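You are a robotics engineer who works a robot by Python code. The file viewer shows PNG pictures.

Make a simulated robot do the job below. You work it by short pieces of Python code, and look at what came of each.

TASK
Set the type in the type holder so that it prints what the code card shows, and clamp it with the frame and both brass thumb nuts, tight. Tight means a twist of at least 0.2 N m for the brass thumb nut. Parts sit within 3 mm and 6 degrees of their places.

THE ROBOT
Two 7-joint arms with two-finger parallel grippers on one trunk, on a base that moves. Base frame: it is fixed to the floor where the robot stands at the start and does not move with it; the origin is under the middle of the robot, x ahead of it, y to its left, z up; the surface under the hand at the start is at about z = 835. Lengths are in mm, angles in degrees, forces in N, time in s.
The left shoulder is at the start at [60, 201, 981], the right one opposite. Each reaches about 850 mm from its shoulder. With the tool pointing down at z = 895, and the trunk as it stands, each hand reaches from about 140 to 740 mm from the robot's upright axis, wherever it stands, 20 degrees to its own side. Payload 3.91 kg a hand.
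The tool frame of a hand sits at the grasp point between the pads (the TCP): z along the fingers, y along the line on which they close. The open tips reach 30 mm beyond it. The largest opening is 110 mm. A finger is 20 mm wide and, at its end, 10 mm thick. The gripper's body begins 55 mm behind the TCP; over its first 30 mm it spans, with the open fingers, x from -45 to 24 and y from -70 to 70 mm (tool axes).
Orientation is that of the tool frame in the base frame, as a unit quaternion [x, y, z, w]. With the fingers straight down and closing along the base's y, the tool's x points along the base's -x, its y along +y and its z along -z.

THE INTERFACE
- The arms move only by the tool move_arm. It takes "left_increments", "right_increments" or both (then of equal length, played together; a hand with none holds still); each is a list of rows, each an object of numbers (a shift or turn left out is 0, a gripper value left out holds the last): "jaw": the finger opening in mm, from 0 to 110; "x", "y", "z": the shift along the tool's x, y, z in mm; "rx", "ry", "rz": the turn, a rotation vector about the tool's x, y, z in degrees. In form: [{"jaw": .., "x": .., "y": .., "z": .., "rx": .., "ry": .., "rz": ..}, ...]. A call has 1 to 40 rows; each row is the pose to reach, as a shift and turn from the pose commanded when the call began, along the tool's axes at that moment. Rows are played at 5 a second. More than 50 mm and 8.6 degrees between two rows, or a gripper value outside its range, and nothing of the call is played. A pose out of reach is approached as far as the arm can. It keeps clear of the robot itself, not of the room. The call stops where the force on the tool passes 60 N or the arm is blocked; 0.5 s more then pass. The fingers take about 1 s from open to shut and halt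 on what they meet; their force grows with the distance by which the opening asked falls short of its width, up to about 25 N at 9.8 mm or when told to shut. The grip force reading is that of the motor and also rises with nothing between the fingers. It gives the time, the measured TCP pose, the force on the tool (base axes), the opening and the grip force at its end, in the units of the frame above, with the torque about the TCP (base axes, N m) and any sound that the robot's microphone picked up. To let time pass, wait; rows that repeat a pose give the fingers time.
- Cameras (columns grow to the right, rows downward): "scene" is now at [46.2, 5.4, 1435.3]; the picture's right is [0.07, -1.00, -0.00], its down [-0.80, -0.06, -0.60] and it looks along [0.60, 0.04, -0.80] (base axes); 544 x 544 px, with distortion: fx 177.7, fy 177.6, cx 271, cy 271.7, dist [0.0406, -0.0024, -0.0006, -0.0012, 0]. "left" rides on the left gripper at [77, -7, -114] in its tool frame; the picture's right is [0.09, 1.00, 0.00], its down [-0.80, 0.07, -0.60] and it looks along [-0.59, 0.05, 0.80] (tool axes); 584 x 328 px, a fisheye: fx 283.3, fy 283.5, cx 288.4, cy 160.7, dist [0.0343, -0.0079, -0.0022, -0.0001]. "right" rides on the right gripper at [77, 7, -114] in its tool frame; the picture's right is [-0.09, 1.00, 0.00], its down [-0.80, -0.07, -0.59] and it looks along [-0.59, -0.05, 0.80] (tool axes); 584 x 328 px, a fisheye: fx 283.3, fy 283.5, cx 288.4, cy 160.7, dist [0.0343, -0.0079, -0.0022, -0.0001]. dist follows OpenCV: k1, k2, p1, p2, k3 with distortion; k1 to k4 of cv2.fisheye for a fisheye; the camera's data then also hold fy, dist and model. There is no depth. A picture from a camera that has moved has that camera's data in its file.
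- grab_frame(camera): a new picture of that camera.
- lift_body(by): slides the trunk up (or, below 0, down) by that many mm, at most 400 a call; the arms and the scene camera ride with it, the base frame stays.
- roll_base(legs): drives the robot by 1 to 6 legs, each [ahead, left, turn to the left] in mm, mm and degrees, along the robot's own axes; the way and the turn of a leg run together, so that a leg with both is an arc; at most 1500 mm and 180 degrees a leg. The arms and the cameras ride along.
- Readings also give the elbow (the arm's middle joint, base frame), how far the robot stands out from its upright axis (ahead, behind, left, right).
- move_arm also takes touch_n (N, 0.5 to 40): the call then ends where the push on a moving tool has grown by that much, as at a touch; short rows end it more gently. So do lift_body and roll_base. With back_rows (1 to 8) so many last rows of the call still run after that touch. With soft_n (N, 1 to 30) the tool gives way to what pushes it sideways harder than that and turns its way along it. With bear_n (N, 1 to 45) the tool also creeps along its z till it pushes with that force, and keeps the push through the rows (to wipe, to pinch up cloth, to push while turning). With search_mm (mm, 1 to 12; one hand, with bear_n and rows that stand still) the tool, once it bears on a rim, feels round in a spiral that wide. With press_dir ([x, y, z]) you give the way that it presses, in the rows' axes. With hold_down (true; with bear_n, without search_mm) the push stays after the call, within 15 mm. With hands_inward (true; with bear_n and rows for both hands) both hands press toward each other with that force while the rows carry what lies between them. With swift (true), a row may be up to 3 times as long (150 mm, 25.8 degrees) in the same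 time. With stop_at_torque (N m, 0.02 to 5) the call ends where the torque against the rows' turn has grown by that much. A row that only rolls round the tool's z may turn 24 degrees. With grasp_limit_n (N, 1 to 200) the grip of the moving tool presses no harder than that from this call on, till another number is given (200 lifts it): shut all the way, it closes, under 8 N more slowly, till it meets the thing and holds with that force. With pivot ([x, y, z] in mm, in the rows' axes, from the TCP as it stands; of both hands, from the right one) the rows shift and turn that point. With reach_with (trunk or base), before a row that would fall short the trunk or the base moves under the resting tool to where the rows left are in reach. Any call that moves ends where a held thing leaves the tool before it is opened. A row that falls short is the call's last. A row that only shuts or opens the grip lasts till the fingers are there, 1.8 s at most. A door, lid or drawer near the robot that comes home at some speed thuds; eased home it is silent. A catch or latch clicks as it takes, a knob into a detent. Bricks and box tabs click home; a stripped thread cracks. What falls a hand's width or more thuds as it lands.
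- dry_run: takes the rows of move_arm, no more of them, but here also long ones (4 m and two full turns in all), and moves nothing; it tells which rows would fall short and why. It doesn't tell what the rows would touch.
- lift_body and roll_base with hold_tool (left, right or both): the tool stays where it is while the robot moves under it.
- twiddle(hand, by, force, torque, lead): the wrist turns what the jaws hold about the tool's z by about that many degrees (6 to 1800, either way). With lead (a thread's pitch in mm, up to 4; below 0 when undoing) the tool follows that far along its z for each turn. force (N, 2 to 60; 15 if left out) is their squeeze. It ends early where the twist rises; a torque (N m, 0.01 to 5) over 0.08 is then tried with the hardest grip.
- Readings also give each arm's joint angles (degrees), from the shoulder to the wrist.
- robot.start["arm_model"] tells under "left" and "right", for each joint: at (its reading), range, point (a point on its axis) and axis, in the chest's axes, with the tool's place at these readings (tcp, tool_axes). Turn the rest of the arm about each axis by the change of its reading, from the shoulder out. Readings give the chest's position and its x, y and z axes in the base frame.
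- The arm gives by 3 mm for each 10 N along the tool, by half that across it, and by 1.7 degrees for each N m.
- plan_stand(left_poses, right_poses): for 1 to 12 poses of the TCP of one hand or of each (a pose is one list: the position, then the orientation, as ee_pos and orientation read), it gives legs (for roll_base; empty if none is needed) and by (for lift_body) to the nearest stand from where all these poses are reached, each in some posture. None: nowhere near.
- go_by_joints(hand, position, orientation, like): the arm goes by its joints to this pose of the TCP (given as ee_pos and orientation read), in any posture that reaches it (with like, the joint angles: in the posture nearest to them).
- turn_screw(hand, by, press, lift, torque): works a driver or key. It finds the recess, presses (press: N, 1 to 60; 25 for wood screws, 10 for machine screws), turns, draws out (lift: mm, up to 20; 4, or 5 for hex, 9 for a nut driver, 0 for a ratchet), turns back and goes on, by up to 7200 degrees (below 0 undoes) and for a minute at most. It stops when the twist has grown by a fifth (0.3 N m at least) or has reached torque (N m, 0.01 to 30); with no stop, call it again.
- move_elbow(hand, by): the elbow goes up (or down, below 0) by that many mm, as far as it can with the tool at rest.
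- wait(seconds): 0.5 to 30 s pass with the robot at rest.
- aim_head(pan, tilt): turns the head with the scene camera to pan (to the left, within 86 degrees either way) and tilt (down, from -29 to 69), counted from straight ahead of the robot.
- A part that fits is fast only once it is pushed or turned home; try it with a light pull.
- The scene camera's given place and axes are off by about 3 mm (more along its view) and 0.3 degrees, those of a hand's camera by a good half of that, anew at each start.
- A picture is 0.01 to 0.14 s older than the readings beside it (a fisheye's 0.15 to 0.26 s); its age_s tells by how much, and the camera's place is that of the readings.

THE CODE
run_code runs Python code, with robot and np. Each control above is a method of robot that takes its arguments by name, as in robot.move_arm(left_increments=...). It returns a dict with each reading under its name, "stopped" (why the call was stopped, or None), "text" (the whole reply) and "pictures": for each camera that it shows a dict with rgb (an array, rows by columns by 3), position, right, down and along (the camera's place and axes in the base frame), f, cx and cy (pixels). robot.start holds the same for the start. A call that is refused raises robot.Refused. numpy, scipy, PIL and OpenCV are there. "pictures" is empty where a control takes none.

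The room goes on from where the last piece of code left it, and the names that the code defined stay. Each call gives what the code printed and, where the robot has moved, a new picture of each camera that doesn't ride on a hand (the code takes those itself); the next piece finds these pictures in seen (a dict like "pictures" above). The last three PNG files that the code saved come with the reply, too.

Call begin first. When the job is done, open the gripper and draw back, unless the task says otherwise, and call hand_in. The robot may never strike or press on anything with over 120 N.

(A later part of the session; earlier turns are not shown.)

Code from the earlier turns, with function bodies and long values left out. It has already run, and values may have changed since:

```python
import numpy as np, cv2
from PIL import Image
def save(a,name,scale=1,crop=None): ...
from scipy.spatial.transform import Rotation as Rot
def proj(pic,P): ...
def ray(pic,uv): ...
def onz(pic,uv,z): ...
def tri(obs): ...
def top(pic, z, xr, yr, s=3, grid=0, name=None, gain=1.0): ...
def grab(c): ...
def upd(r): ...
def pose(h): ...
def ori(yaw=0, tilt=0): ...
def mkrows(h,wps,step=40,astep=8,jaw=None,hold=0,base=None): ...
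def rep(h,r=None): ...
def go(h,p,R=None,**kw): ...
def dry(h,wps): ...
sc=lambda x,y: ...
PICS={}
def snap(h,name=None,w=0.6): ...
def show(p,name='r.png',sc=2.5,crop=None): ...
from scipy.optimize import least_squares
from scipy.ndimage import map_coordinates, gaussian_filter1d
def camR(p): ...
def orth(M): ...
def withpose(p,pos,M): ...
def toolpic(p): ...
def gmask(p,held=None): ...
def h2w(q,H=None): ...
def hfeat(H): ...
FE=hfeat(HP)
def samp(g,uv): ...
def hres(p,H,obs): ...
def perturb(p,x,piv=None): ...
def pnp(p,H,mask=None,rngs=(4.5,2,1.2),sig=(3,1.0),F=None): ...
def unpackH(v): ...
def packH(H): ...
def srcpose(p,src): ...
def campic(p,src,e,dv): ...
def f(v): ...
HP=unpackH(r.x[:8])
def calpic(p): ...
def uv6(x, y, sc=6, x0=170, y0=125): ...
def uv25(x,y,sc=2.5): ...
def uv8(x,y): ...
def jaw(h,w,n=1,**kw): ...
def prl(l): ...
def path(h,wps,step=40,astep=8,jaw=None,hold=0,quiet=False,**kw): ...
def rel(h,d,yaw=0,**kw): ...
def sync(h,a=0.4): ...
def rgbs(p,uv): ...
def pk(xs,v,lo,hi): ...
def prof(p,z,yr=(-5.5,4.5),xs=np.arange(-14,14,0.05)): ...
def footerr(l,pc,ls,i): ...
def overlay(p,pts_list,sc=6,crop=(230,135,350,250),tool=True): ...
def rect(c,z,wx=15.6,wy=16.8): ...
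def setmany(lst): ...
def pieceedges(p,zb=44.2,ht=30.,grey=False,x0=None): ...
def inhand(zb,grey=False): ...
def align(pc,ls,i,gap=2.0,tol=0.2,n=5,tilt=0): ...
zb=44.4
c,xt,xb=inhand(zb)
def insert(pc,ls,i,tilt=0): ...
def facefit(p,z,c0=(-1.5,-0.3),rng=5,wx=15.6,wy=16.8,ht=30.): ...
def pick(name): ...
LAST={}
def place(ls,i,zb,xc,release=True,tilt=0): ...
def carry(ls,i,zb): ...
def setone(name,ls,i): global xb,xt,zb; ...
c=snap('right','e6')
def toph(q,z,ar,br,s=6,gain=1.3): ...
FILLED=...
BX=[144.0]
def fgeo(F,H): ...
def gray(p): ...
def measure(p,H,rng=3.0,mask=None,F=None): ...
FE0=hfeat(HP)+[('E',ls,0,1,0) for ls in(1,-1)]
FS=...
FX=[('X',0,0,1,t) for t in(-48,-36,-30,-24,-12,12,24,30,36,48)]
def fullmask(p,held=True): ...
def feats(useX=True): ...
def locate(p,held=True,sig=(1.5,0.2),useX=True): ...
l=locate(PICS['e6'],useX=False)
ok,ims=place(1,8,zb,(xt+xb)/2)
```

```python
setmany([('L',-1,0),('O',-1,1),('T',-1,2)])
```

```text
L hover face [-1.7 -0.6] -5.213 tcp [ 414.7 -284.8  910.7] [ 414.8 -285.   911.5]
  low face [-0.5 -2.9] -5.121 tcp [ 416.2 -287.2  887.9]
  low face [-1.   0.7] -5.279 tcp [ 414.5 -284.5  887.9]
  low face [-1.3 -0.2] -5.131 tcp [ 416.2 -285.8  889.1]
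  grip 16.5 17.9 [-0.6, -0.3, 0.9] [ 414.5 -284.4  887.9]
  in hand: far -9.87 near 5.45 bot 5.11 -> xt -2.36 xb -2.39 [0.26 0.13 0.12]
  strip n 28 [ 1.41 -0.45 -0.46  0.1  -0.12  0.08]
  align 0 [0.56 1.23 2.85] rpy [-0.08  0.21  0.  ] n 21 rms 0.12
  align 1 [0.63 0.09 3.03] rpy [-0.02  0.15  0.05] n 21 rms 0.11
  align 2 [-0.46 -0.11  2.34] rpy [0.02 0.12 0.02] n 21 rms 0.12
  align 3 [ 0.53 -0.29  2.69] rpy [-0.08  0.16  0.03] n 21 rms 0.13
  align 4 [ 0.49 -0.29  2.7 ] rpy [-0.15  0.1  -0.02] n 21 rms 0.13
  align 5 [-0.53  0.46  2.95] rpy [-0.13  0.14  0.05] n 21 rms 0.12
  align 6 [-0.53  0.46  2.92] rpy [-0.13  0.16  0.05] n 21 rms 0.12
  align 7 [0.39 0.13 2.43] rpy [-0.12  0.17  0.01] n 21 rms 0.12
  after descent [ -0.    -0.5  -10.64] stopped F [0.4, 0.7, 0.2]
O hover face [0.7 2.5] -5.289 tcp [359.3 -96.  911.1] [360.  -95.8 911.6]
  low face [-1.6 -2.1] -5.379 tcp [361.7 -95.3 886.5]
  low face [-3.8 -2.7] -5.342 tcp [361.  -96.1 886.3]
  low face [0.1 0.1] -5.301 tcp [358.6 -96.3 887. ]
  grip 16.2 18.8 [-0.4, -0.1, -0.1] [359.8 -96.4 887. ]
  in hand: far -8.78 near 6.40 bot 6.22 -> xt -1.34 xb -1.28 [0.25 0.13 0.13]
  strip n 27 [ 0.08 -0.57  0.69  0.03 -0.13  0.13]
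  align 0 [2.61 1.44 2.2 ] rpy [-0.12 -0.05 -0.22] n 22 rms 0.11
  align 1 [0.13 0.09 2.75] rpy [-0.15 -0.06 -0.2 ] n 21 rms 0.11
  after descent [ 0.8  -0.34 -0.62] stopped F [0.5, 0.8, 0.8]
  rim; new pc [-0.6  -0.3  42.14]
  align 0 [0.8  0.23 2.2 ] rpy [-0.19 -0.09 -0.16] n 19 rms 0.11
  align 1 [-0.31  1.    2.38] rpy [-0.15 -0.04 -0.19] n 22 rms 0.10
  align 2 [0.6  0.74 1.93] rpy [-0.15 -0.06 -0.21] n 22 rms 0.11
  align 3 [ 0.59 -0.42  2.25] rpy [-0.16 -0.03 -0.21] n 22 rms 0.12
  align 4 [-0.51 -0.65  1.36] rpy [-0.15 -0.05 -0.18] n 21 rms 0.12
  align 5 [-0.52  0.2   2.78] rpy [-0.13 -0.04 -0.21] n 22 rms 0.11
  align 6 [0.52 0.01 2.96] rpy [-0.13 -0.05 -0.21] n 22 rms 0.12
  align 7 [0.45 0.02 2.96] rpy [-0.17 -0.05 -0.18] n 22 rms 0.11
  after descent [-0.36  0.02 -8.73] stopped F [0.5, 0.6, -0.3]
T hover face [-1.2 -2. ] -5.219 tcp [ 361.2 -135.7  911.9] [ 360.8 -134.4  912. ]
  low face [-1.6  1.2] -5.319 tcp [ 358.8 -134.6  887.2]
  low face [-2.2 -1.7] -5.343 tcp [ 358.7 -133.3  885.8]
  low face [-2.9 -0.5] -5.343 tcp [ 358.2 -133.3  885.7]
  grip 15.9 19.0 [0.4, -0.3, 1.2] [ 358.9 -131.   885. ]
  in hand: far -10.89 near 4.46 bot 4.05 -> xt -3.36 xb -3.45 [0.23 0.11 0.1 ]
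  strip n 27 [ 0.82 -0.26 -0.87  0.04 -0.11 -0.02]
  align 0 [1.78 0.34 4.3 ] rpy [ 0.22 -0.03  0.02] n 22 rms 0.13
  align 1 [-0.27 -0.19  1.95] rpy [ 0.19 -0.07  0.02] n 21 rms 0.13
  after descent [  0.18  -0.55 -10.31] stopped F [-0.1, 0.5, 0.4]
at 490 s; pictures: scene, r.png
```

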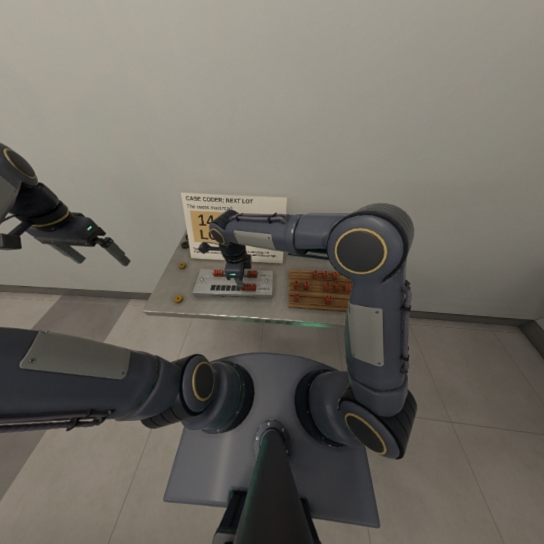

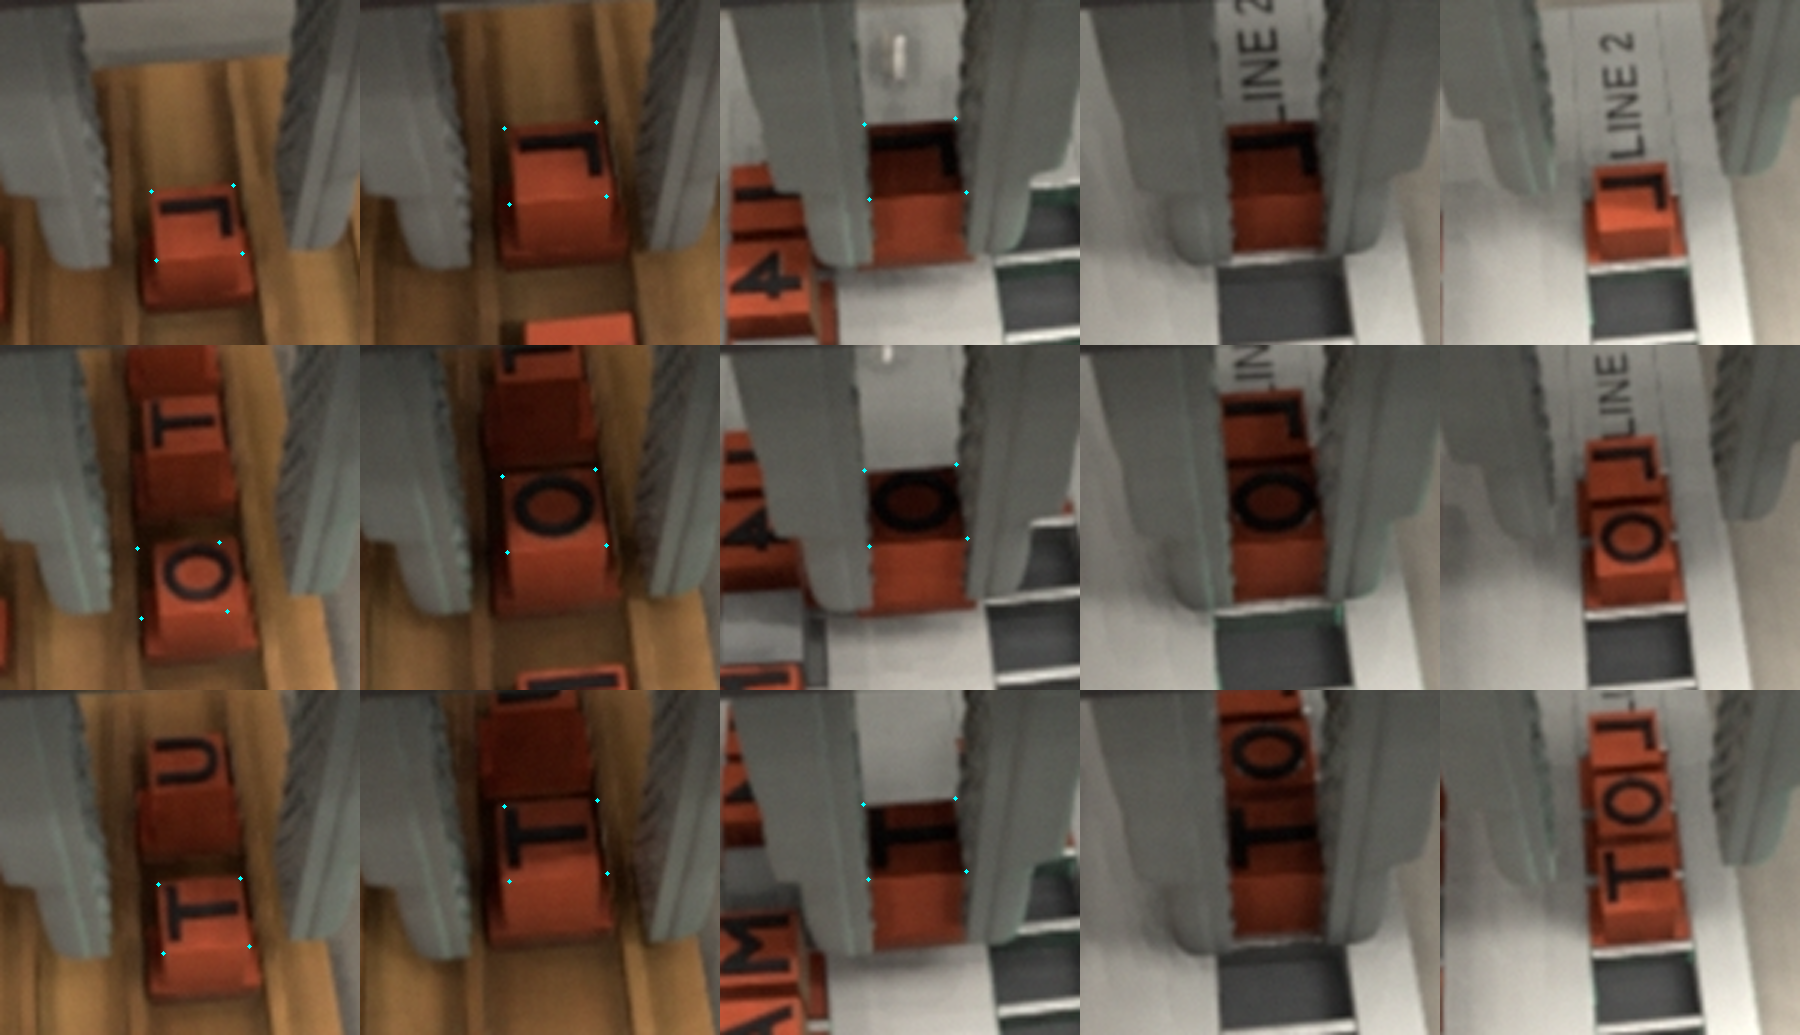

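```python
setmany([('_c',-1,3),('2b',-1,4),('2c',-1,5)])
```

```text
_c hover face [-3.2 -0. ] -5.076 tcp [ 359.9 -323.8  912.1] [ 360.9 -323.9  912. ]
  low face [-2.2 -0.9] -5.594 tcp [ 362.3 -324.5  887.6]
  grip 16.0 18.0 [-3.6, -0.4, -0.2] [ 361.3 -325.4  885.9]
  in hand: far -9.32 near 5.84 bot 5.08 -> xt -1.89 xb -2.42 [0.21 0.13 0.07]
  strip n 30 [ 0.64  0.38 -0.48  0.05 -0.12  0.05]
  align 0 [-0.46 -1.48  4.03] rpy [-0.41 -0.01  0.09] n 22 rms 0.13
  align 1 [-0.49 -0.48  3.18] rpy [-0.42 -0.01  0.12] n 22 rms 0.12
  align 2 [0.45 0.32 2.38] rpy [-0.43  0.    0.09] n 22 rms 0.12
  align 3 [-0.57  0.04  2.87] rpy [-0.42 -0.    0.09] n 22 rms 0.11
  align 4 [-0.57  0.04  2.81] rpy [-0.41  0.01  0.09] n 22 rms 0.11
  align 5 [ 0.47 -0.16  2.84] rpy [-0.51  0.    0.19] n 18 rms 0.12
  align 6 [ 0.41 -0.18  2.77] rpy [-0.51  0.    0.16] n 18 rms 0.13
  after descent [ -0.21  -0.52 -10.52] stopped F [-0.4, 1.2, -0.6]
2b hover face [-2.  -0.1] -5.343 tcp [ 469.9 -133.5  911.2] [ 469.4 -133.4  911.7]
  low face [-1.  -2.5] -5.174 tcp [ 471.1 -133.9  886. ]
  low face [-1.9  1.8] -5.236 tcp [ 468.2 -132.3  885.9]
  low face [-2.1 -1.9] -5.266 tcp [ 470.3 -132.   886.3]
  grip 15.9 19.1 [-0.7, 1.6, 1.6] [ 470.1 -132.   886.3]
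  in hand: far -10.38 near 4.90 bot 4.49 -> xt -2.89 xb -3.01 [0.24 0.11 0.1 ]
  strip n 30 [ 0.4  -0.47  0.01  0.05 -0.11 -0.04]
  align 0 [ 2.61 -0.15  4.36] rpy [-0.34  0.07 -0.07] n 23 rms 0.11
  align 1 [0.27 0.   2.06] rpy [-0.37  0.23 -0.13] n 23 rms 0.12
  after descent [ 0.14  0.08 -5.56] stopped F [0.2, -1.6, -0.5]
  pressed again [-0.03  0.07 -9.99] False
NOT SEATED
at 551 s; pictures: scene, r.png
```

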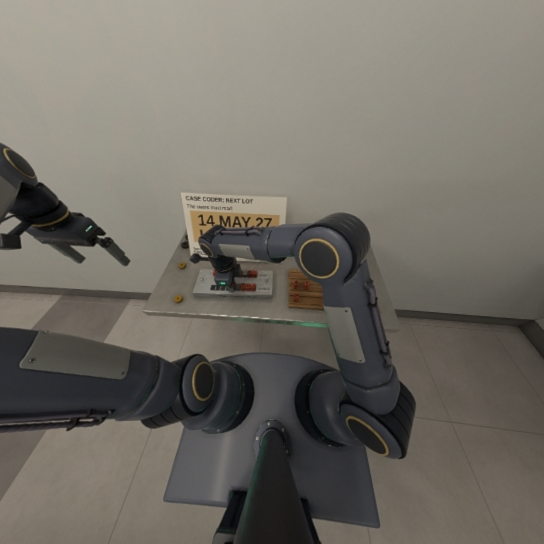

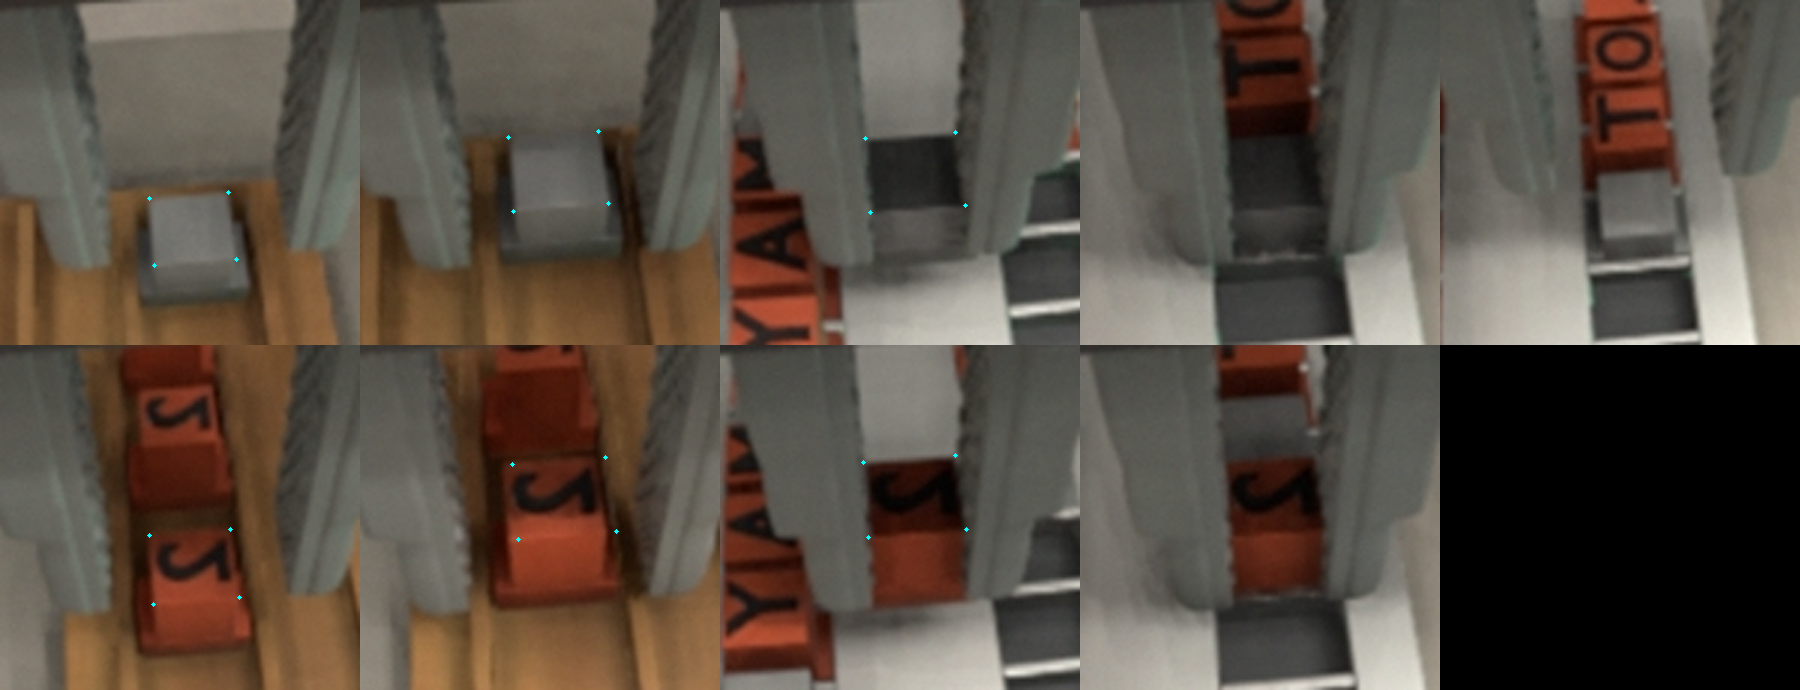

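```python
def finish(ls,i):
    r=rel('right',[0,0,-4],step=0.7,touch_n=3,quiet='all')
    c=snap('right'); l=locate(c); e=footerr(l,LAST['pc'],ls,i); print(np.round(e,2),bool(r['stopped']))
    assert e[2]<-7.5
    jaw('right',30,2); rel('right',[0,0,16],step=5,quiet=True); rel('right',[0,0,30],quiet=True)
    FILLED.append((ls,i)); c=snap('right'); sync('right')
finish(-1,4)
setmany([('2c',-1,5),('9',-1,6)])
```

```text
[-0.21 -0.   -9.74] True
2c hover face [-1.3 -1.4] -5.115 tcp [ 470.  -171.7  911.5] [ 469.5 -171.5  911.8]
  low face [-2.2 -0. ] -5.346 tcp [ 469.4 -170.9  887.1]
  grip 16.2 18.5 [-0.5, 0.4, -0.2] [ 470.3 -170.5  886.9]
  in hand: far -11.28 near 4.03 bot 3.59 -> xt -3.77 xb -3.91 [0.24 0.11 0.12]
  strip n 31 [ 0.6  -0.07 -0.34  0.11 -0.06  0.03]
  align 0 [ 2.29 -1.01  2.18] rpy [0.02 0.34 0.39] n 25 rms 0.12
  align 1 [0.91 0.18 1.27] rpy [-0.04  0.54 -0.15] n 26 rms 0.12
  align 2 [-0.14  0.81  2.63] rpy [-0.01  0.52 -0.13] n 26 rms 0.11
  align 3 [-0.18 -0.36  2.87] rpy [-0.03  0.48 -0.17] n 27 rms 0.12
  after descent [ 0.16 -0.23 -5.35] stopped F [-0.2, -1.8, -0.7]
  pressed again [ 0.14 -0.25 -9.88] False
NOT SEATED
at 584 s; pictures: scene, r.png
```

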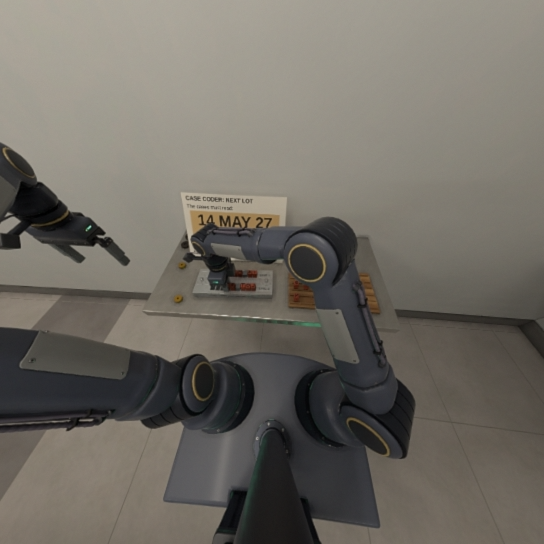

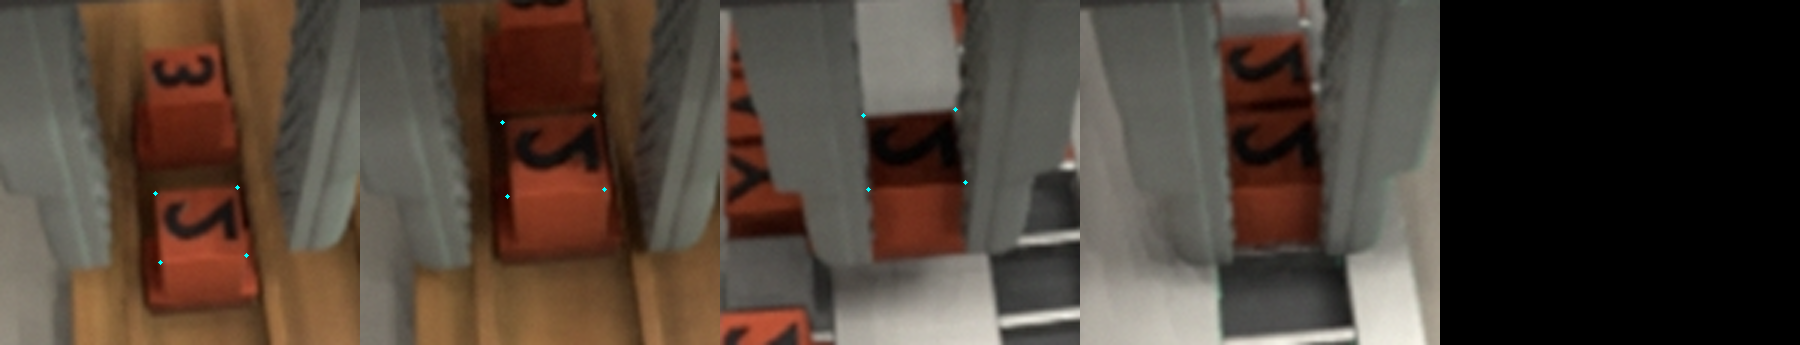

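```python
finish(-1,5)
setmany([('9',-1,6),('3',-1,7)])
```

```text
[  0.03  -0.43 -10.44] True
9 hover face [-1.8 -0.9] -5.154 tcp [414.9 -95.5 913. ] [414.7 -95.5 912.4]
  low face [-0.7 -2.2] -5.164 tcp [415.  -96.3 887.8]
  low face [-1.7  1.1] -5.398 tcp [414.  -94.1 887. ]
  low face [-2. -2.] -5.265 tcp [414.9 -94.6 887.5]
  grip 16.0 18.3 [-0.6, 0.9, 1.6] [414.2 -93.2 887.7]
  in hand: far -10.59 near 4.58 bot 4.18 -> xt -3.16 xb -3.32 [0.25 0.13 0.1 ]
  strip n 36 [ 0.52 -0.22 -0.96  0.19 -0.   -0.01]
  align 0 [1.14 2.31 3.02] rpy [-0.31 -0.05  0.16] n 29 rms 0.13
  align 1 [0.14 0.18 3.17] rpy [-0.34  0.07  0.18] n 29 rms 0.14
  after descent [-0.19 -0.49 -9.75] stopped F [-0.4, 1.8, 0.1]
3 hover face [-1.9  0.2] -5.262 tcp [ 469.5 -209.6  912.1] [ 469.3 -209.2  912. ]
  low face [-1.8 -1.9] -5.285 tcp [ 470.6 -208.9  886.6]
  low face [-2.2 -0.6] -5.268 tcp [ 469.3 -208.2  885.7]
  grip 16.2 17.9 [0.7, -0.2, 0.0] [ 469.7 -208.1  886. ]
  in hand: far -10.46 near 4.84 bot 4.33 -> xt -2.96 xb -3.17 [0.23 0.12 0.06]
  strip n 37 [-0.3  -1.09  0.4   0.37  0.03  0.03]
  align 0 [0.25 1.23 3.88] rpy [-0.27 -0.05  0.24] n 30 rms 0.14
  align 1 [0.33 0.22 2.35] rpy [-0.33 -0.02  0.24] n 30 rms 0.13
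  align 2 [0.23 0.26 2.34] rpy [-0.33  0.    0.22] n 30 rms 0.14
  after descent [ 0.18  0.14 -0.53] stopped F [-0.1, 0.0, -0.3]
  rim; new pc [-2.4 -0.3 41.8]
  align 0 [0.18 0.67 3.23] rpy [-0.5  -0.17  0.31] n 28 rms 0.13
  align 1 [1.13 0.56 3.06] rpy [-0.34  0.02  0.21] n 30 rms 0.15
  align 2 [0.11 0.41 3.18] rpy [-0.3  -0.04  0.25] n 30 rms 0.13
  align 3 [-0.92  0.3   3.45] rpy [-0.23  0.02  0.23] n 30 rms 0.14
  align 4 [ 0.07 -0.89  2.65] rpy [-0.28 -0.03  0.24] n 30 rms 0.14
  align 5 [0.02 0.02 2.89] rpy [-0.42 -0.06  0.26] n 29 rms 0.13
  after descent [-0.09 -0.58  0.7 ] stopped F [-0.1, -0.1, 0.7]
  rim; new pc [-2.35 -0.3  41.7 ]
  align 0 [-0.09 -0.53  1.95] rpy [-0.32  0.01  0.22] n 30 rms 0.13
  align 1 [-0.04  0.63  2.62] rpy [-0.29  0.01  0.22] n 30 rms 0.14
  align 2 [-0.01  0.58  2.59] rpy [-0.26 -0.01  0.23] n 30 rms 0.14
  align 3 [-0.    0.6   2.64] rpy [-0.3  -0.    0.23] n 30 rms 0.14
  align 4 [ 0.04 -0.54  2.85] rpy [-0.28 -0.03  0.21] n 30 rms 0.14
  align 5 [-0.07 -0.48  2.82] rpy [-0.33  0.02  0.19] n 30 rms 0.15
  align 6 [-0.06 -0.47  2.88] rpy [-0.33  0.03  0.19] n 30 rms 0.14
  after descent [-0.21  0.03 -8.41] stopped F [0.5, 1.5, -0.1]
at 663 s; pictures: scene, r.png
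```

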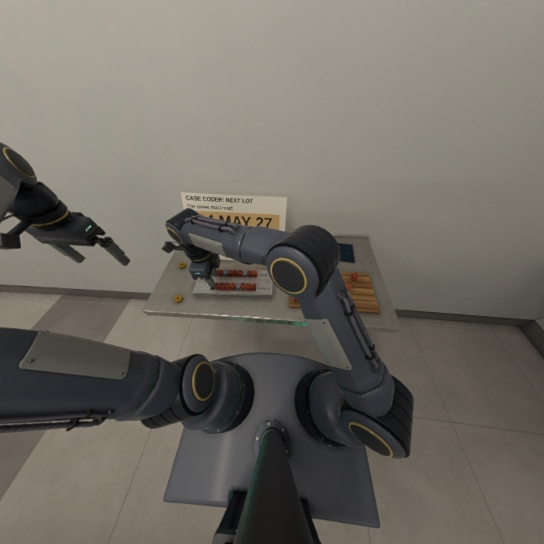

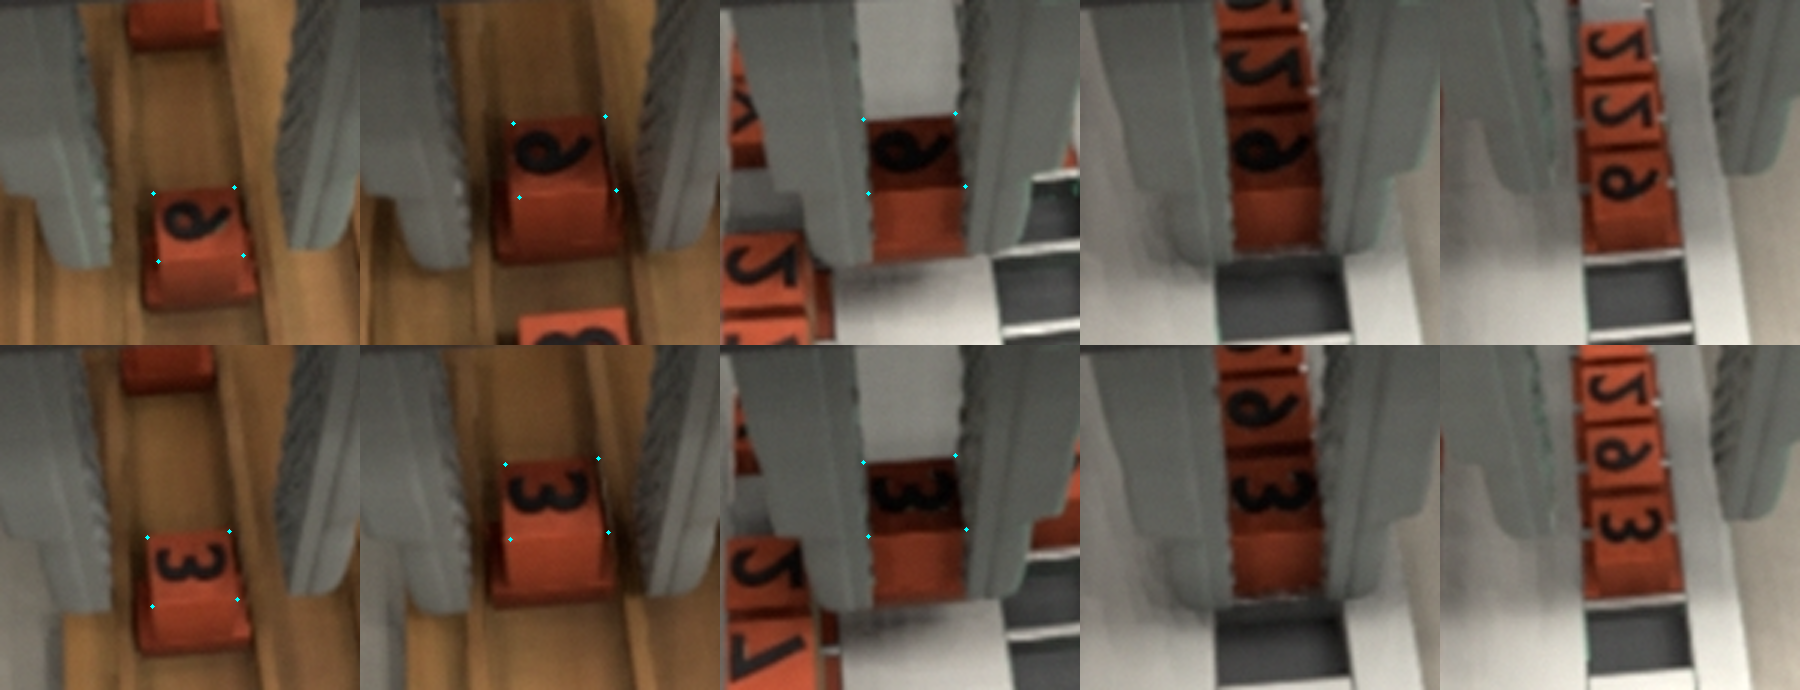

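```python
setmany([('B',-1,8)])
```

```text
B hover face [-0.8 -0.3] -5.19 tcp [ 413.4 -172.4  912. ] [ 414.2 -171.7  912. ]
  low face [-0.6 -2.1] -5.313 tcp [ 415.7 -171.6  887.5]
  low face [-2.6 -0.9] -5.332 tcp [ 413.4 -170.2  888.7]
  grip 16.1 19.9 [-0.2, 0.3, 1.2] [ 414.7 -170.2  888.3]
  in hand: far -10.53 near 4.68 bot 4.23 -> xt -3.08 xb -3.27 [0.28 0.12 0.11]
  strip n 39 [ 0.46 -0.25 -0.85  0.13  0.08 -0.04]
  align 0 [2.04 1.28 1.36] rpy [ 0.42 -0.17  0.02] n 31 rms 0.13
  align 1 [ 1.08 -0.96  2.43] rpy [ 0.5  -0.18  0.07] n 30 rms 0.12
  align 2 [ 0.03 -0.03  2.59] rpy [ 0.48 -0.17  0.04] n 29 rms 0.13
  after descent [ 0.02 -0.14 -9.58] stopped F [0.0, 0.2, 0.2]
at 692 s; pictures: scene, r.png
```

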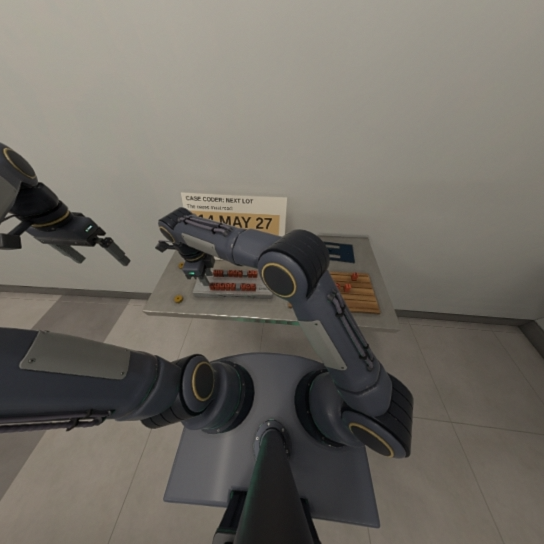

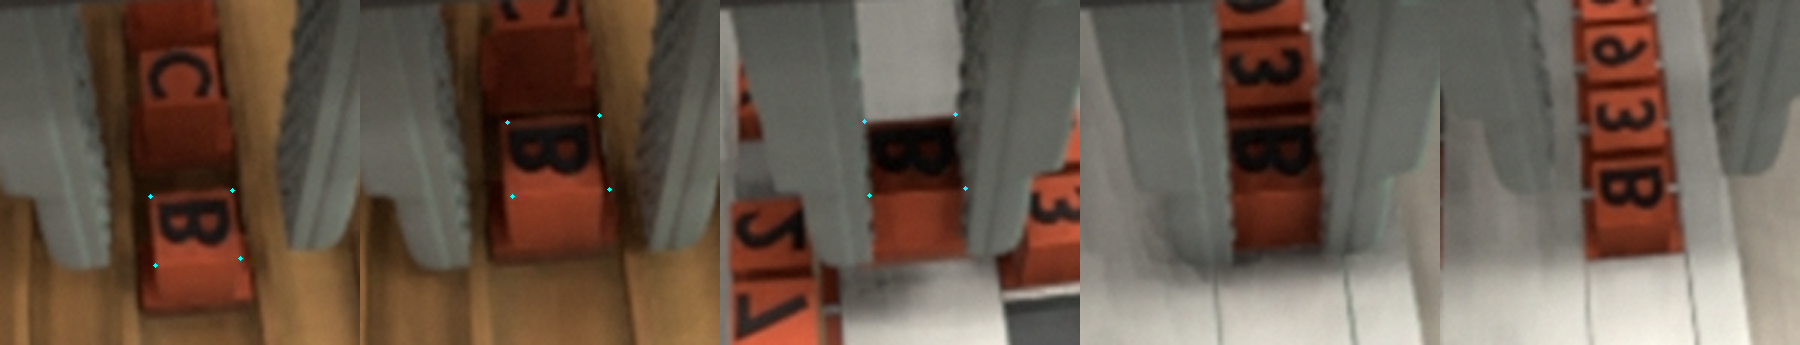

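```python
go('right',(410,178,985),ori(-60,0),jaw=110,quiet=True)
go('right',(415,178,975),ori(0,15),hold=1,quiet=True); a=snap('right','v1')
im,A,B=toph(calpic(a),20.5,(-60,60),(-110,110),5); Image.fromarray(im[:,::-1]).save('t.png')
go('right',(345,175,950),ori(0,-25),hold=1,quiet=True); b=snap('right','v2'); show(b,'r.png',5,(150,130,440,328))
path('right',[((420,60,1000),ori(0,0)),((480,-170,1000),None),((620,-175,965),ori(-3,15))],hold=1,quiet=True); c=snap('right','f1'); show(c,'r2.png'); rep('right')
```

```text
right t 702.2 p [ 621.2 -175.8  965.4] rpy [-0.3 14.9 -3. ] F [-0.3, 0.3, 0.0] T [-0.01, 0.04, -0.02] w 109.3 g 0.2 stop None
at 702 s; pictures: scene, t.png, r.png, r2.png
```

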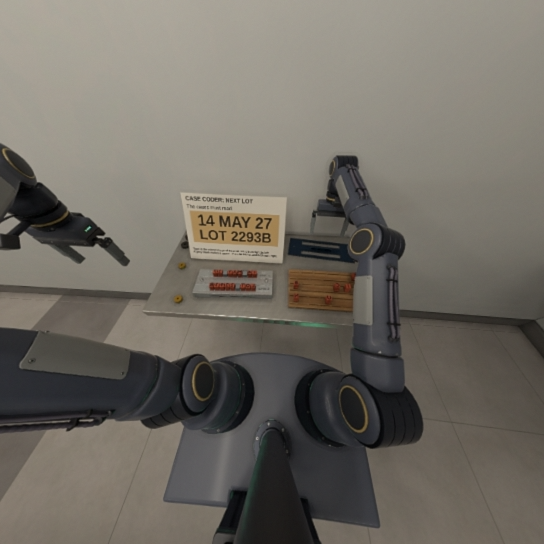

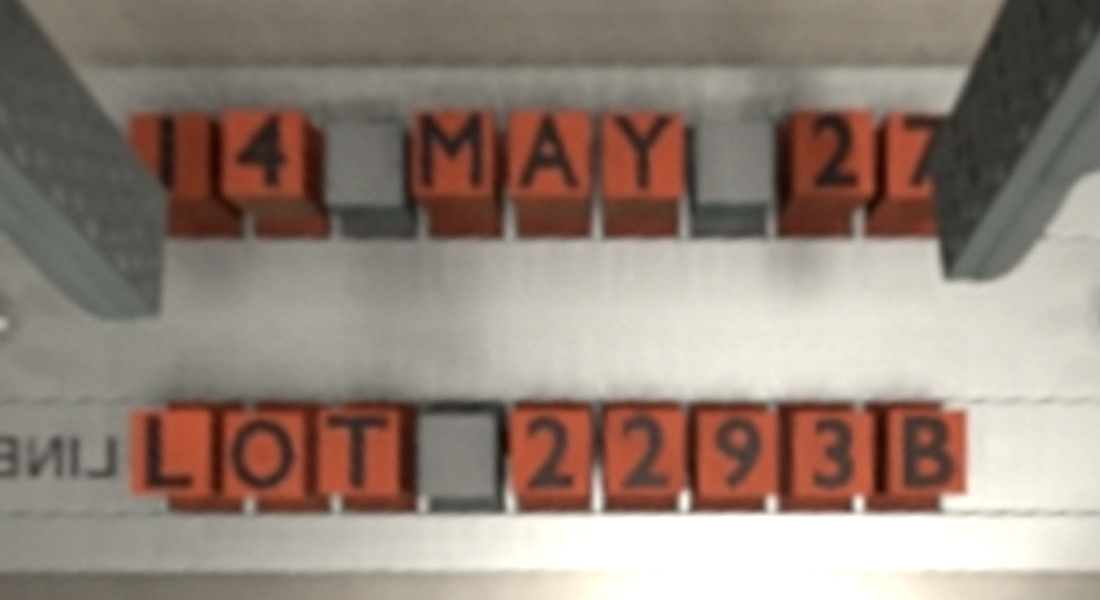

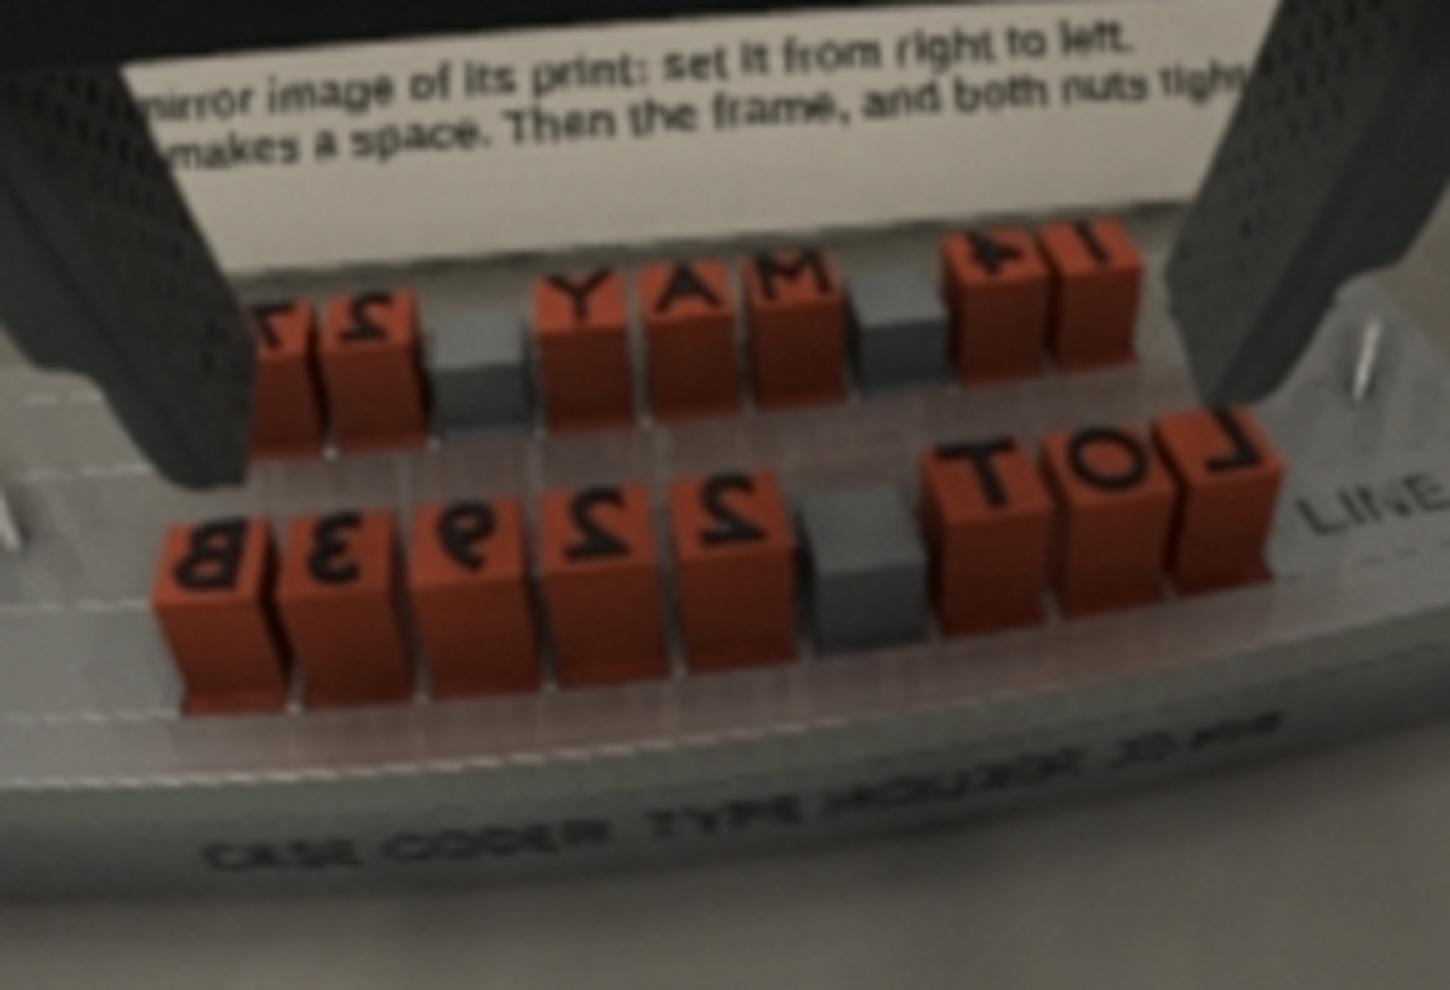

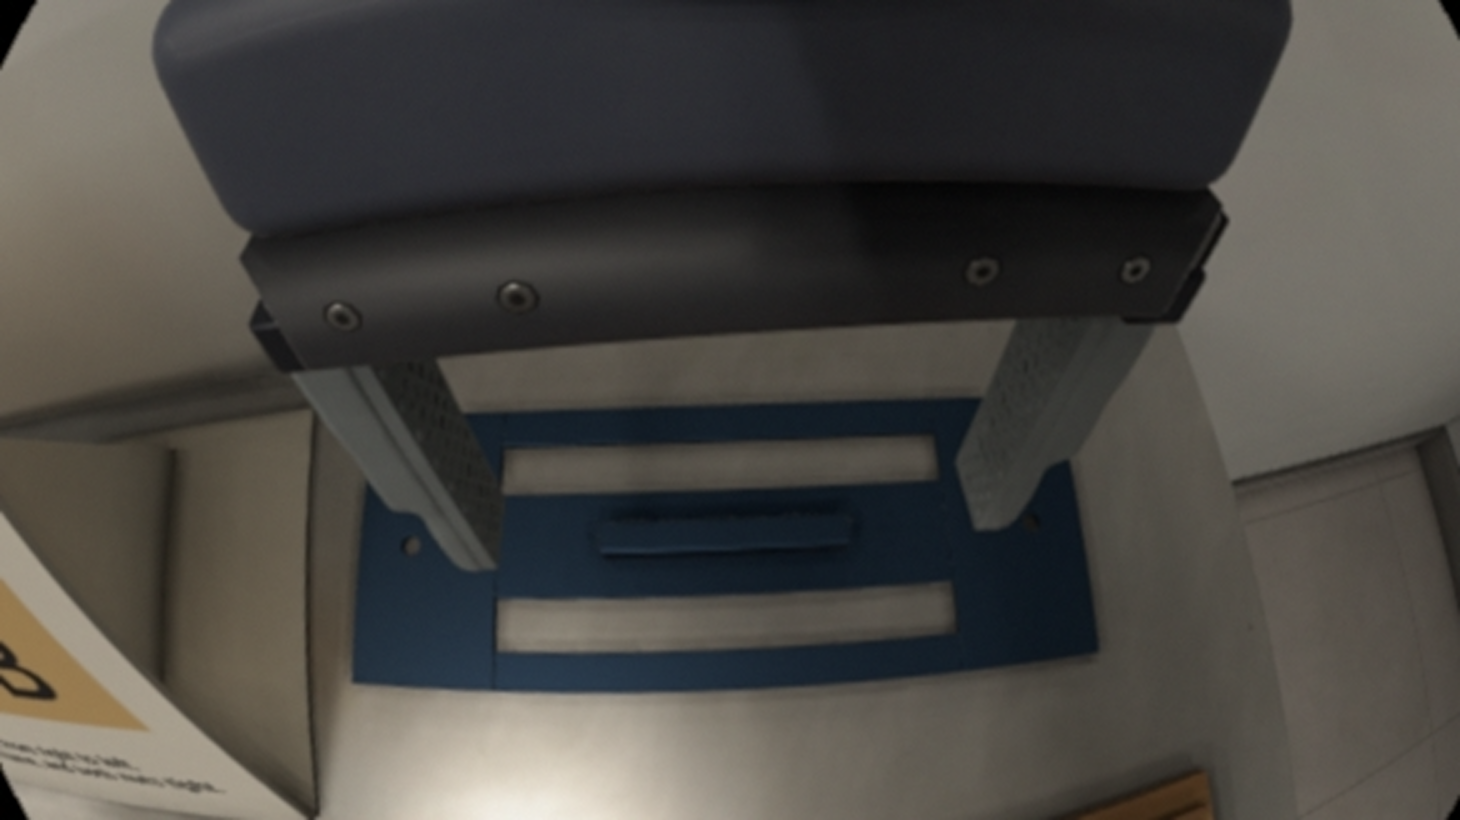

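```python
go('right',(575,-175,925),ori(-4,-5),hold=1,quiet=True); a=snap('right','f2')
go('right',(620,-175,960),ori(-50,0),quiet=True)
go('right',(628,-130,925),ori(-94,0),hold=1,quiet=True); b=snap('right','f3'); rep('right')
go('right',(628,-245,925),ori(-94,0),hold=1,quiet=True); c=snap('right','f4'); rep('right')
ims=[top(calpic(PICS[n]),839,(555,700),(-335,-20),2.4,20,gain=1.8) for n in ['f1','f2','f3','f4']]
Image.fromarray(np.vstack([np.hstack(ims[i:i+2]) for i in range(0,4,2)])).save('t.png')
def showg(p,name,sc,crop=None,g=2.0):
    save(np.clip(p['rgb'][::-1,::-1]*g,0,255).astype(np.uint8),name,sc,crop)
showg(a,'r.png',4,(110,125,480,328)); showg(b,'r2.png',6,(170,125,420,328))
```

```text
right t 707.7 p [ 627.9 -130.9  926.4] rpy [ -0.2  -0.3 -94.1] F [0.5, 0.1, 0.3] T [0.01, 0.05, 0.01] w 109.3 g 0.1 stop None 
right t 709.5 p [ 627.3 -243.9  926.5] rpy [ -0.2  -0.3 -94.1] F [0.1, -0.4, 1.2] T [0.02, 0.0, 0.02] w 109.3 g 0.0 stop None
at 709 s; pictures: scene, t.png, r.png, r2.png
```

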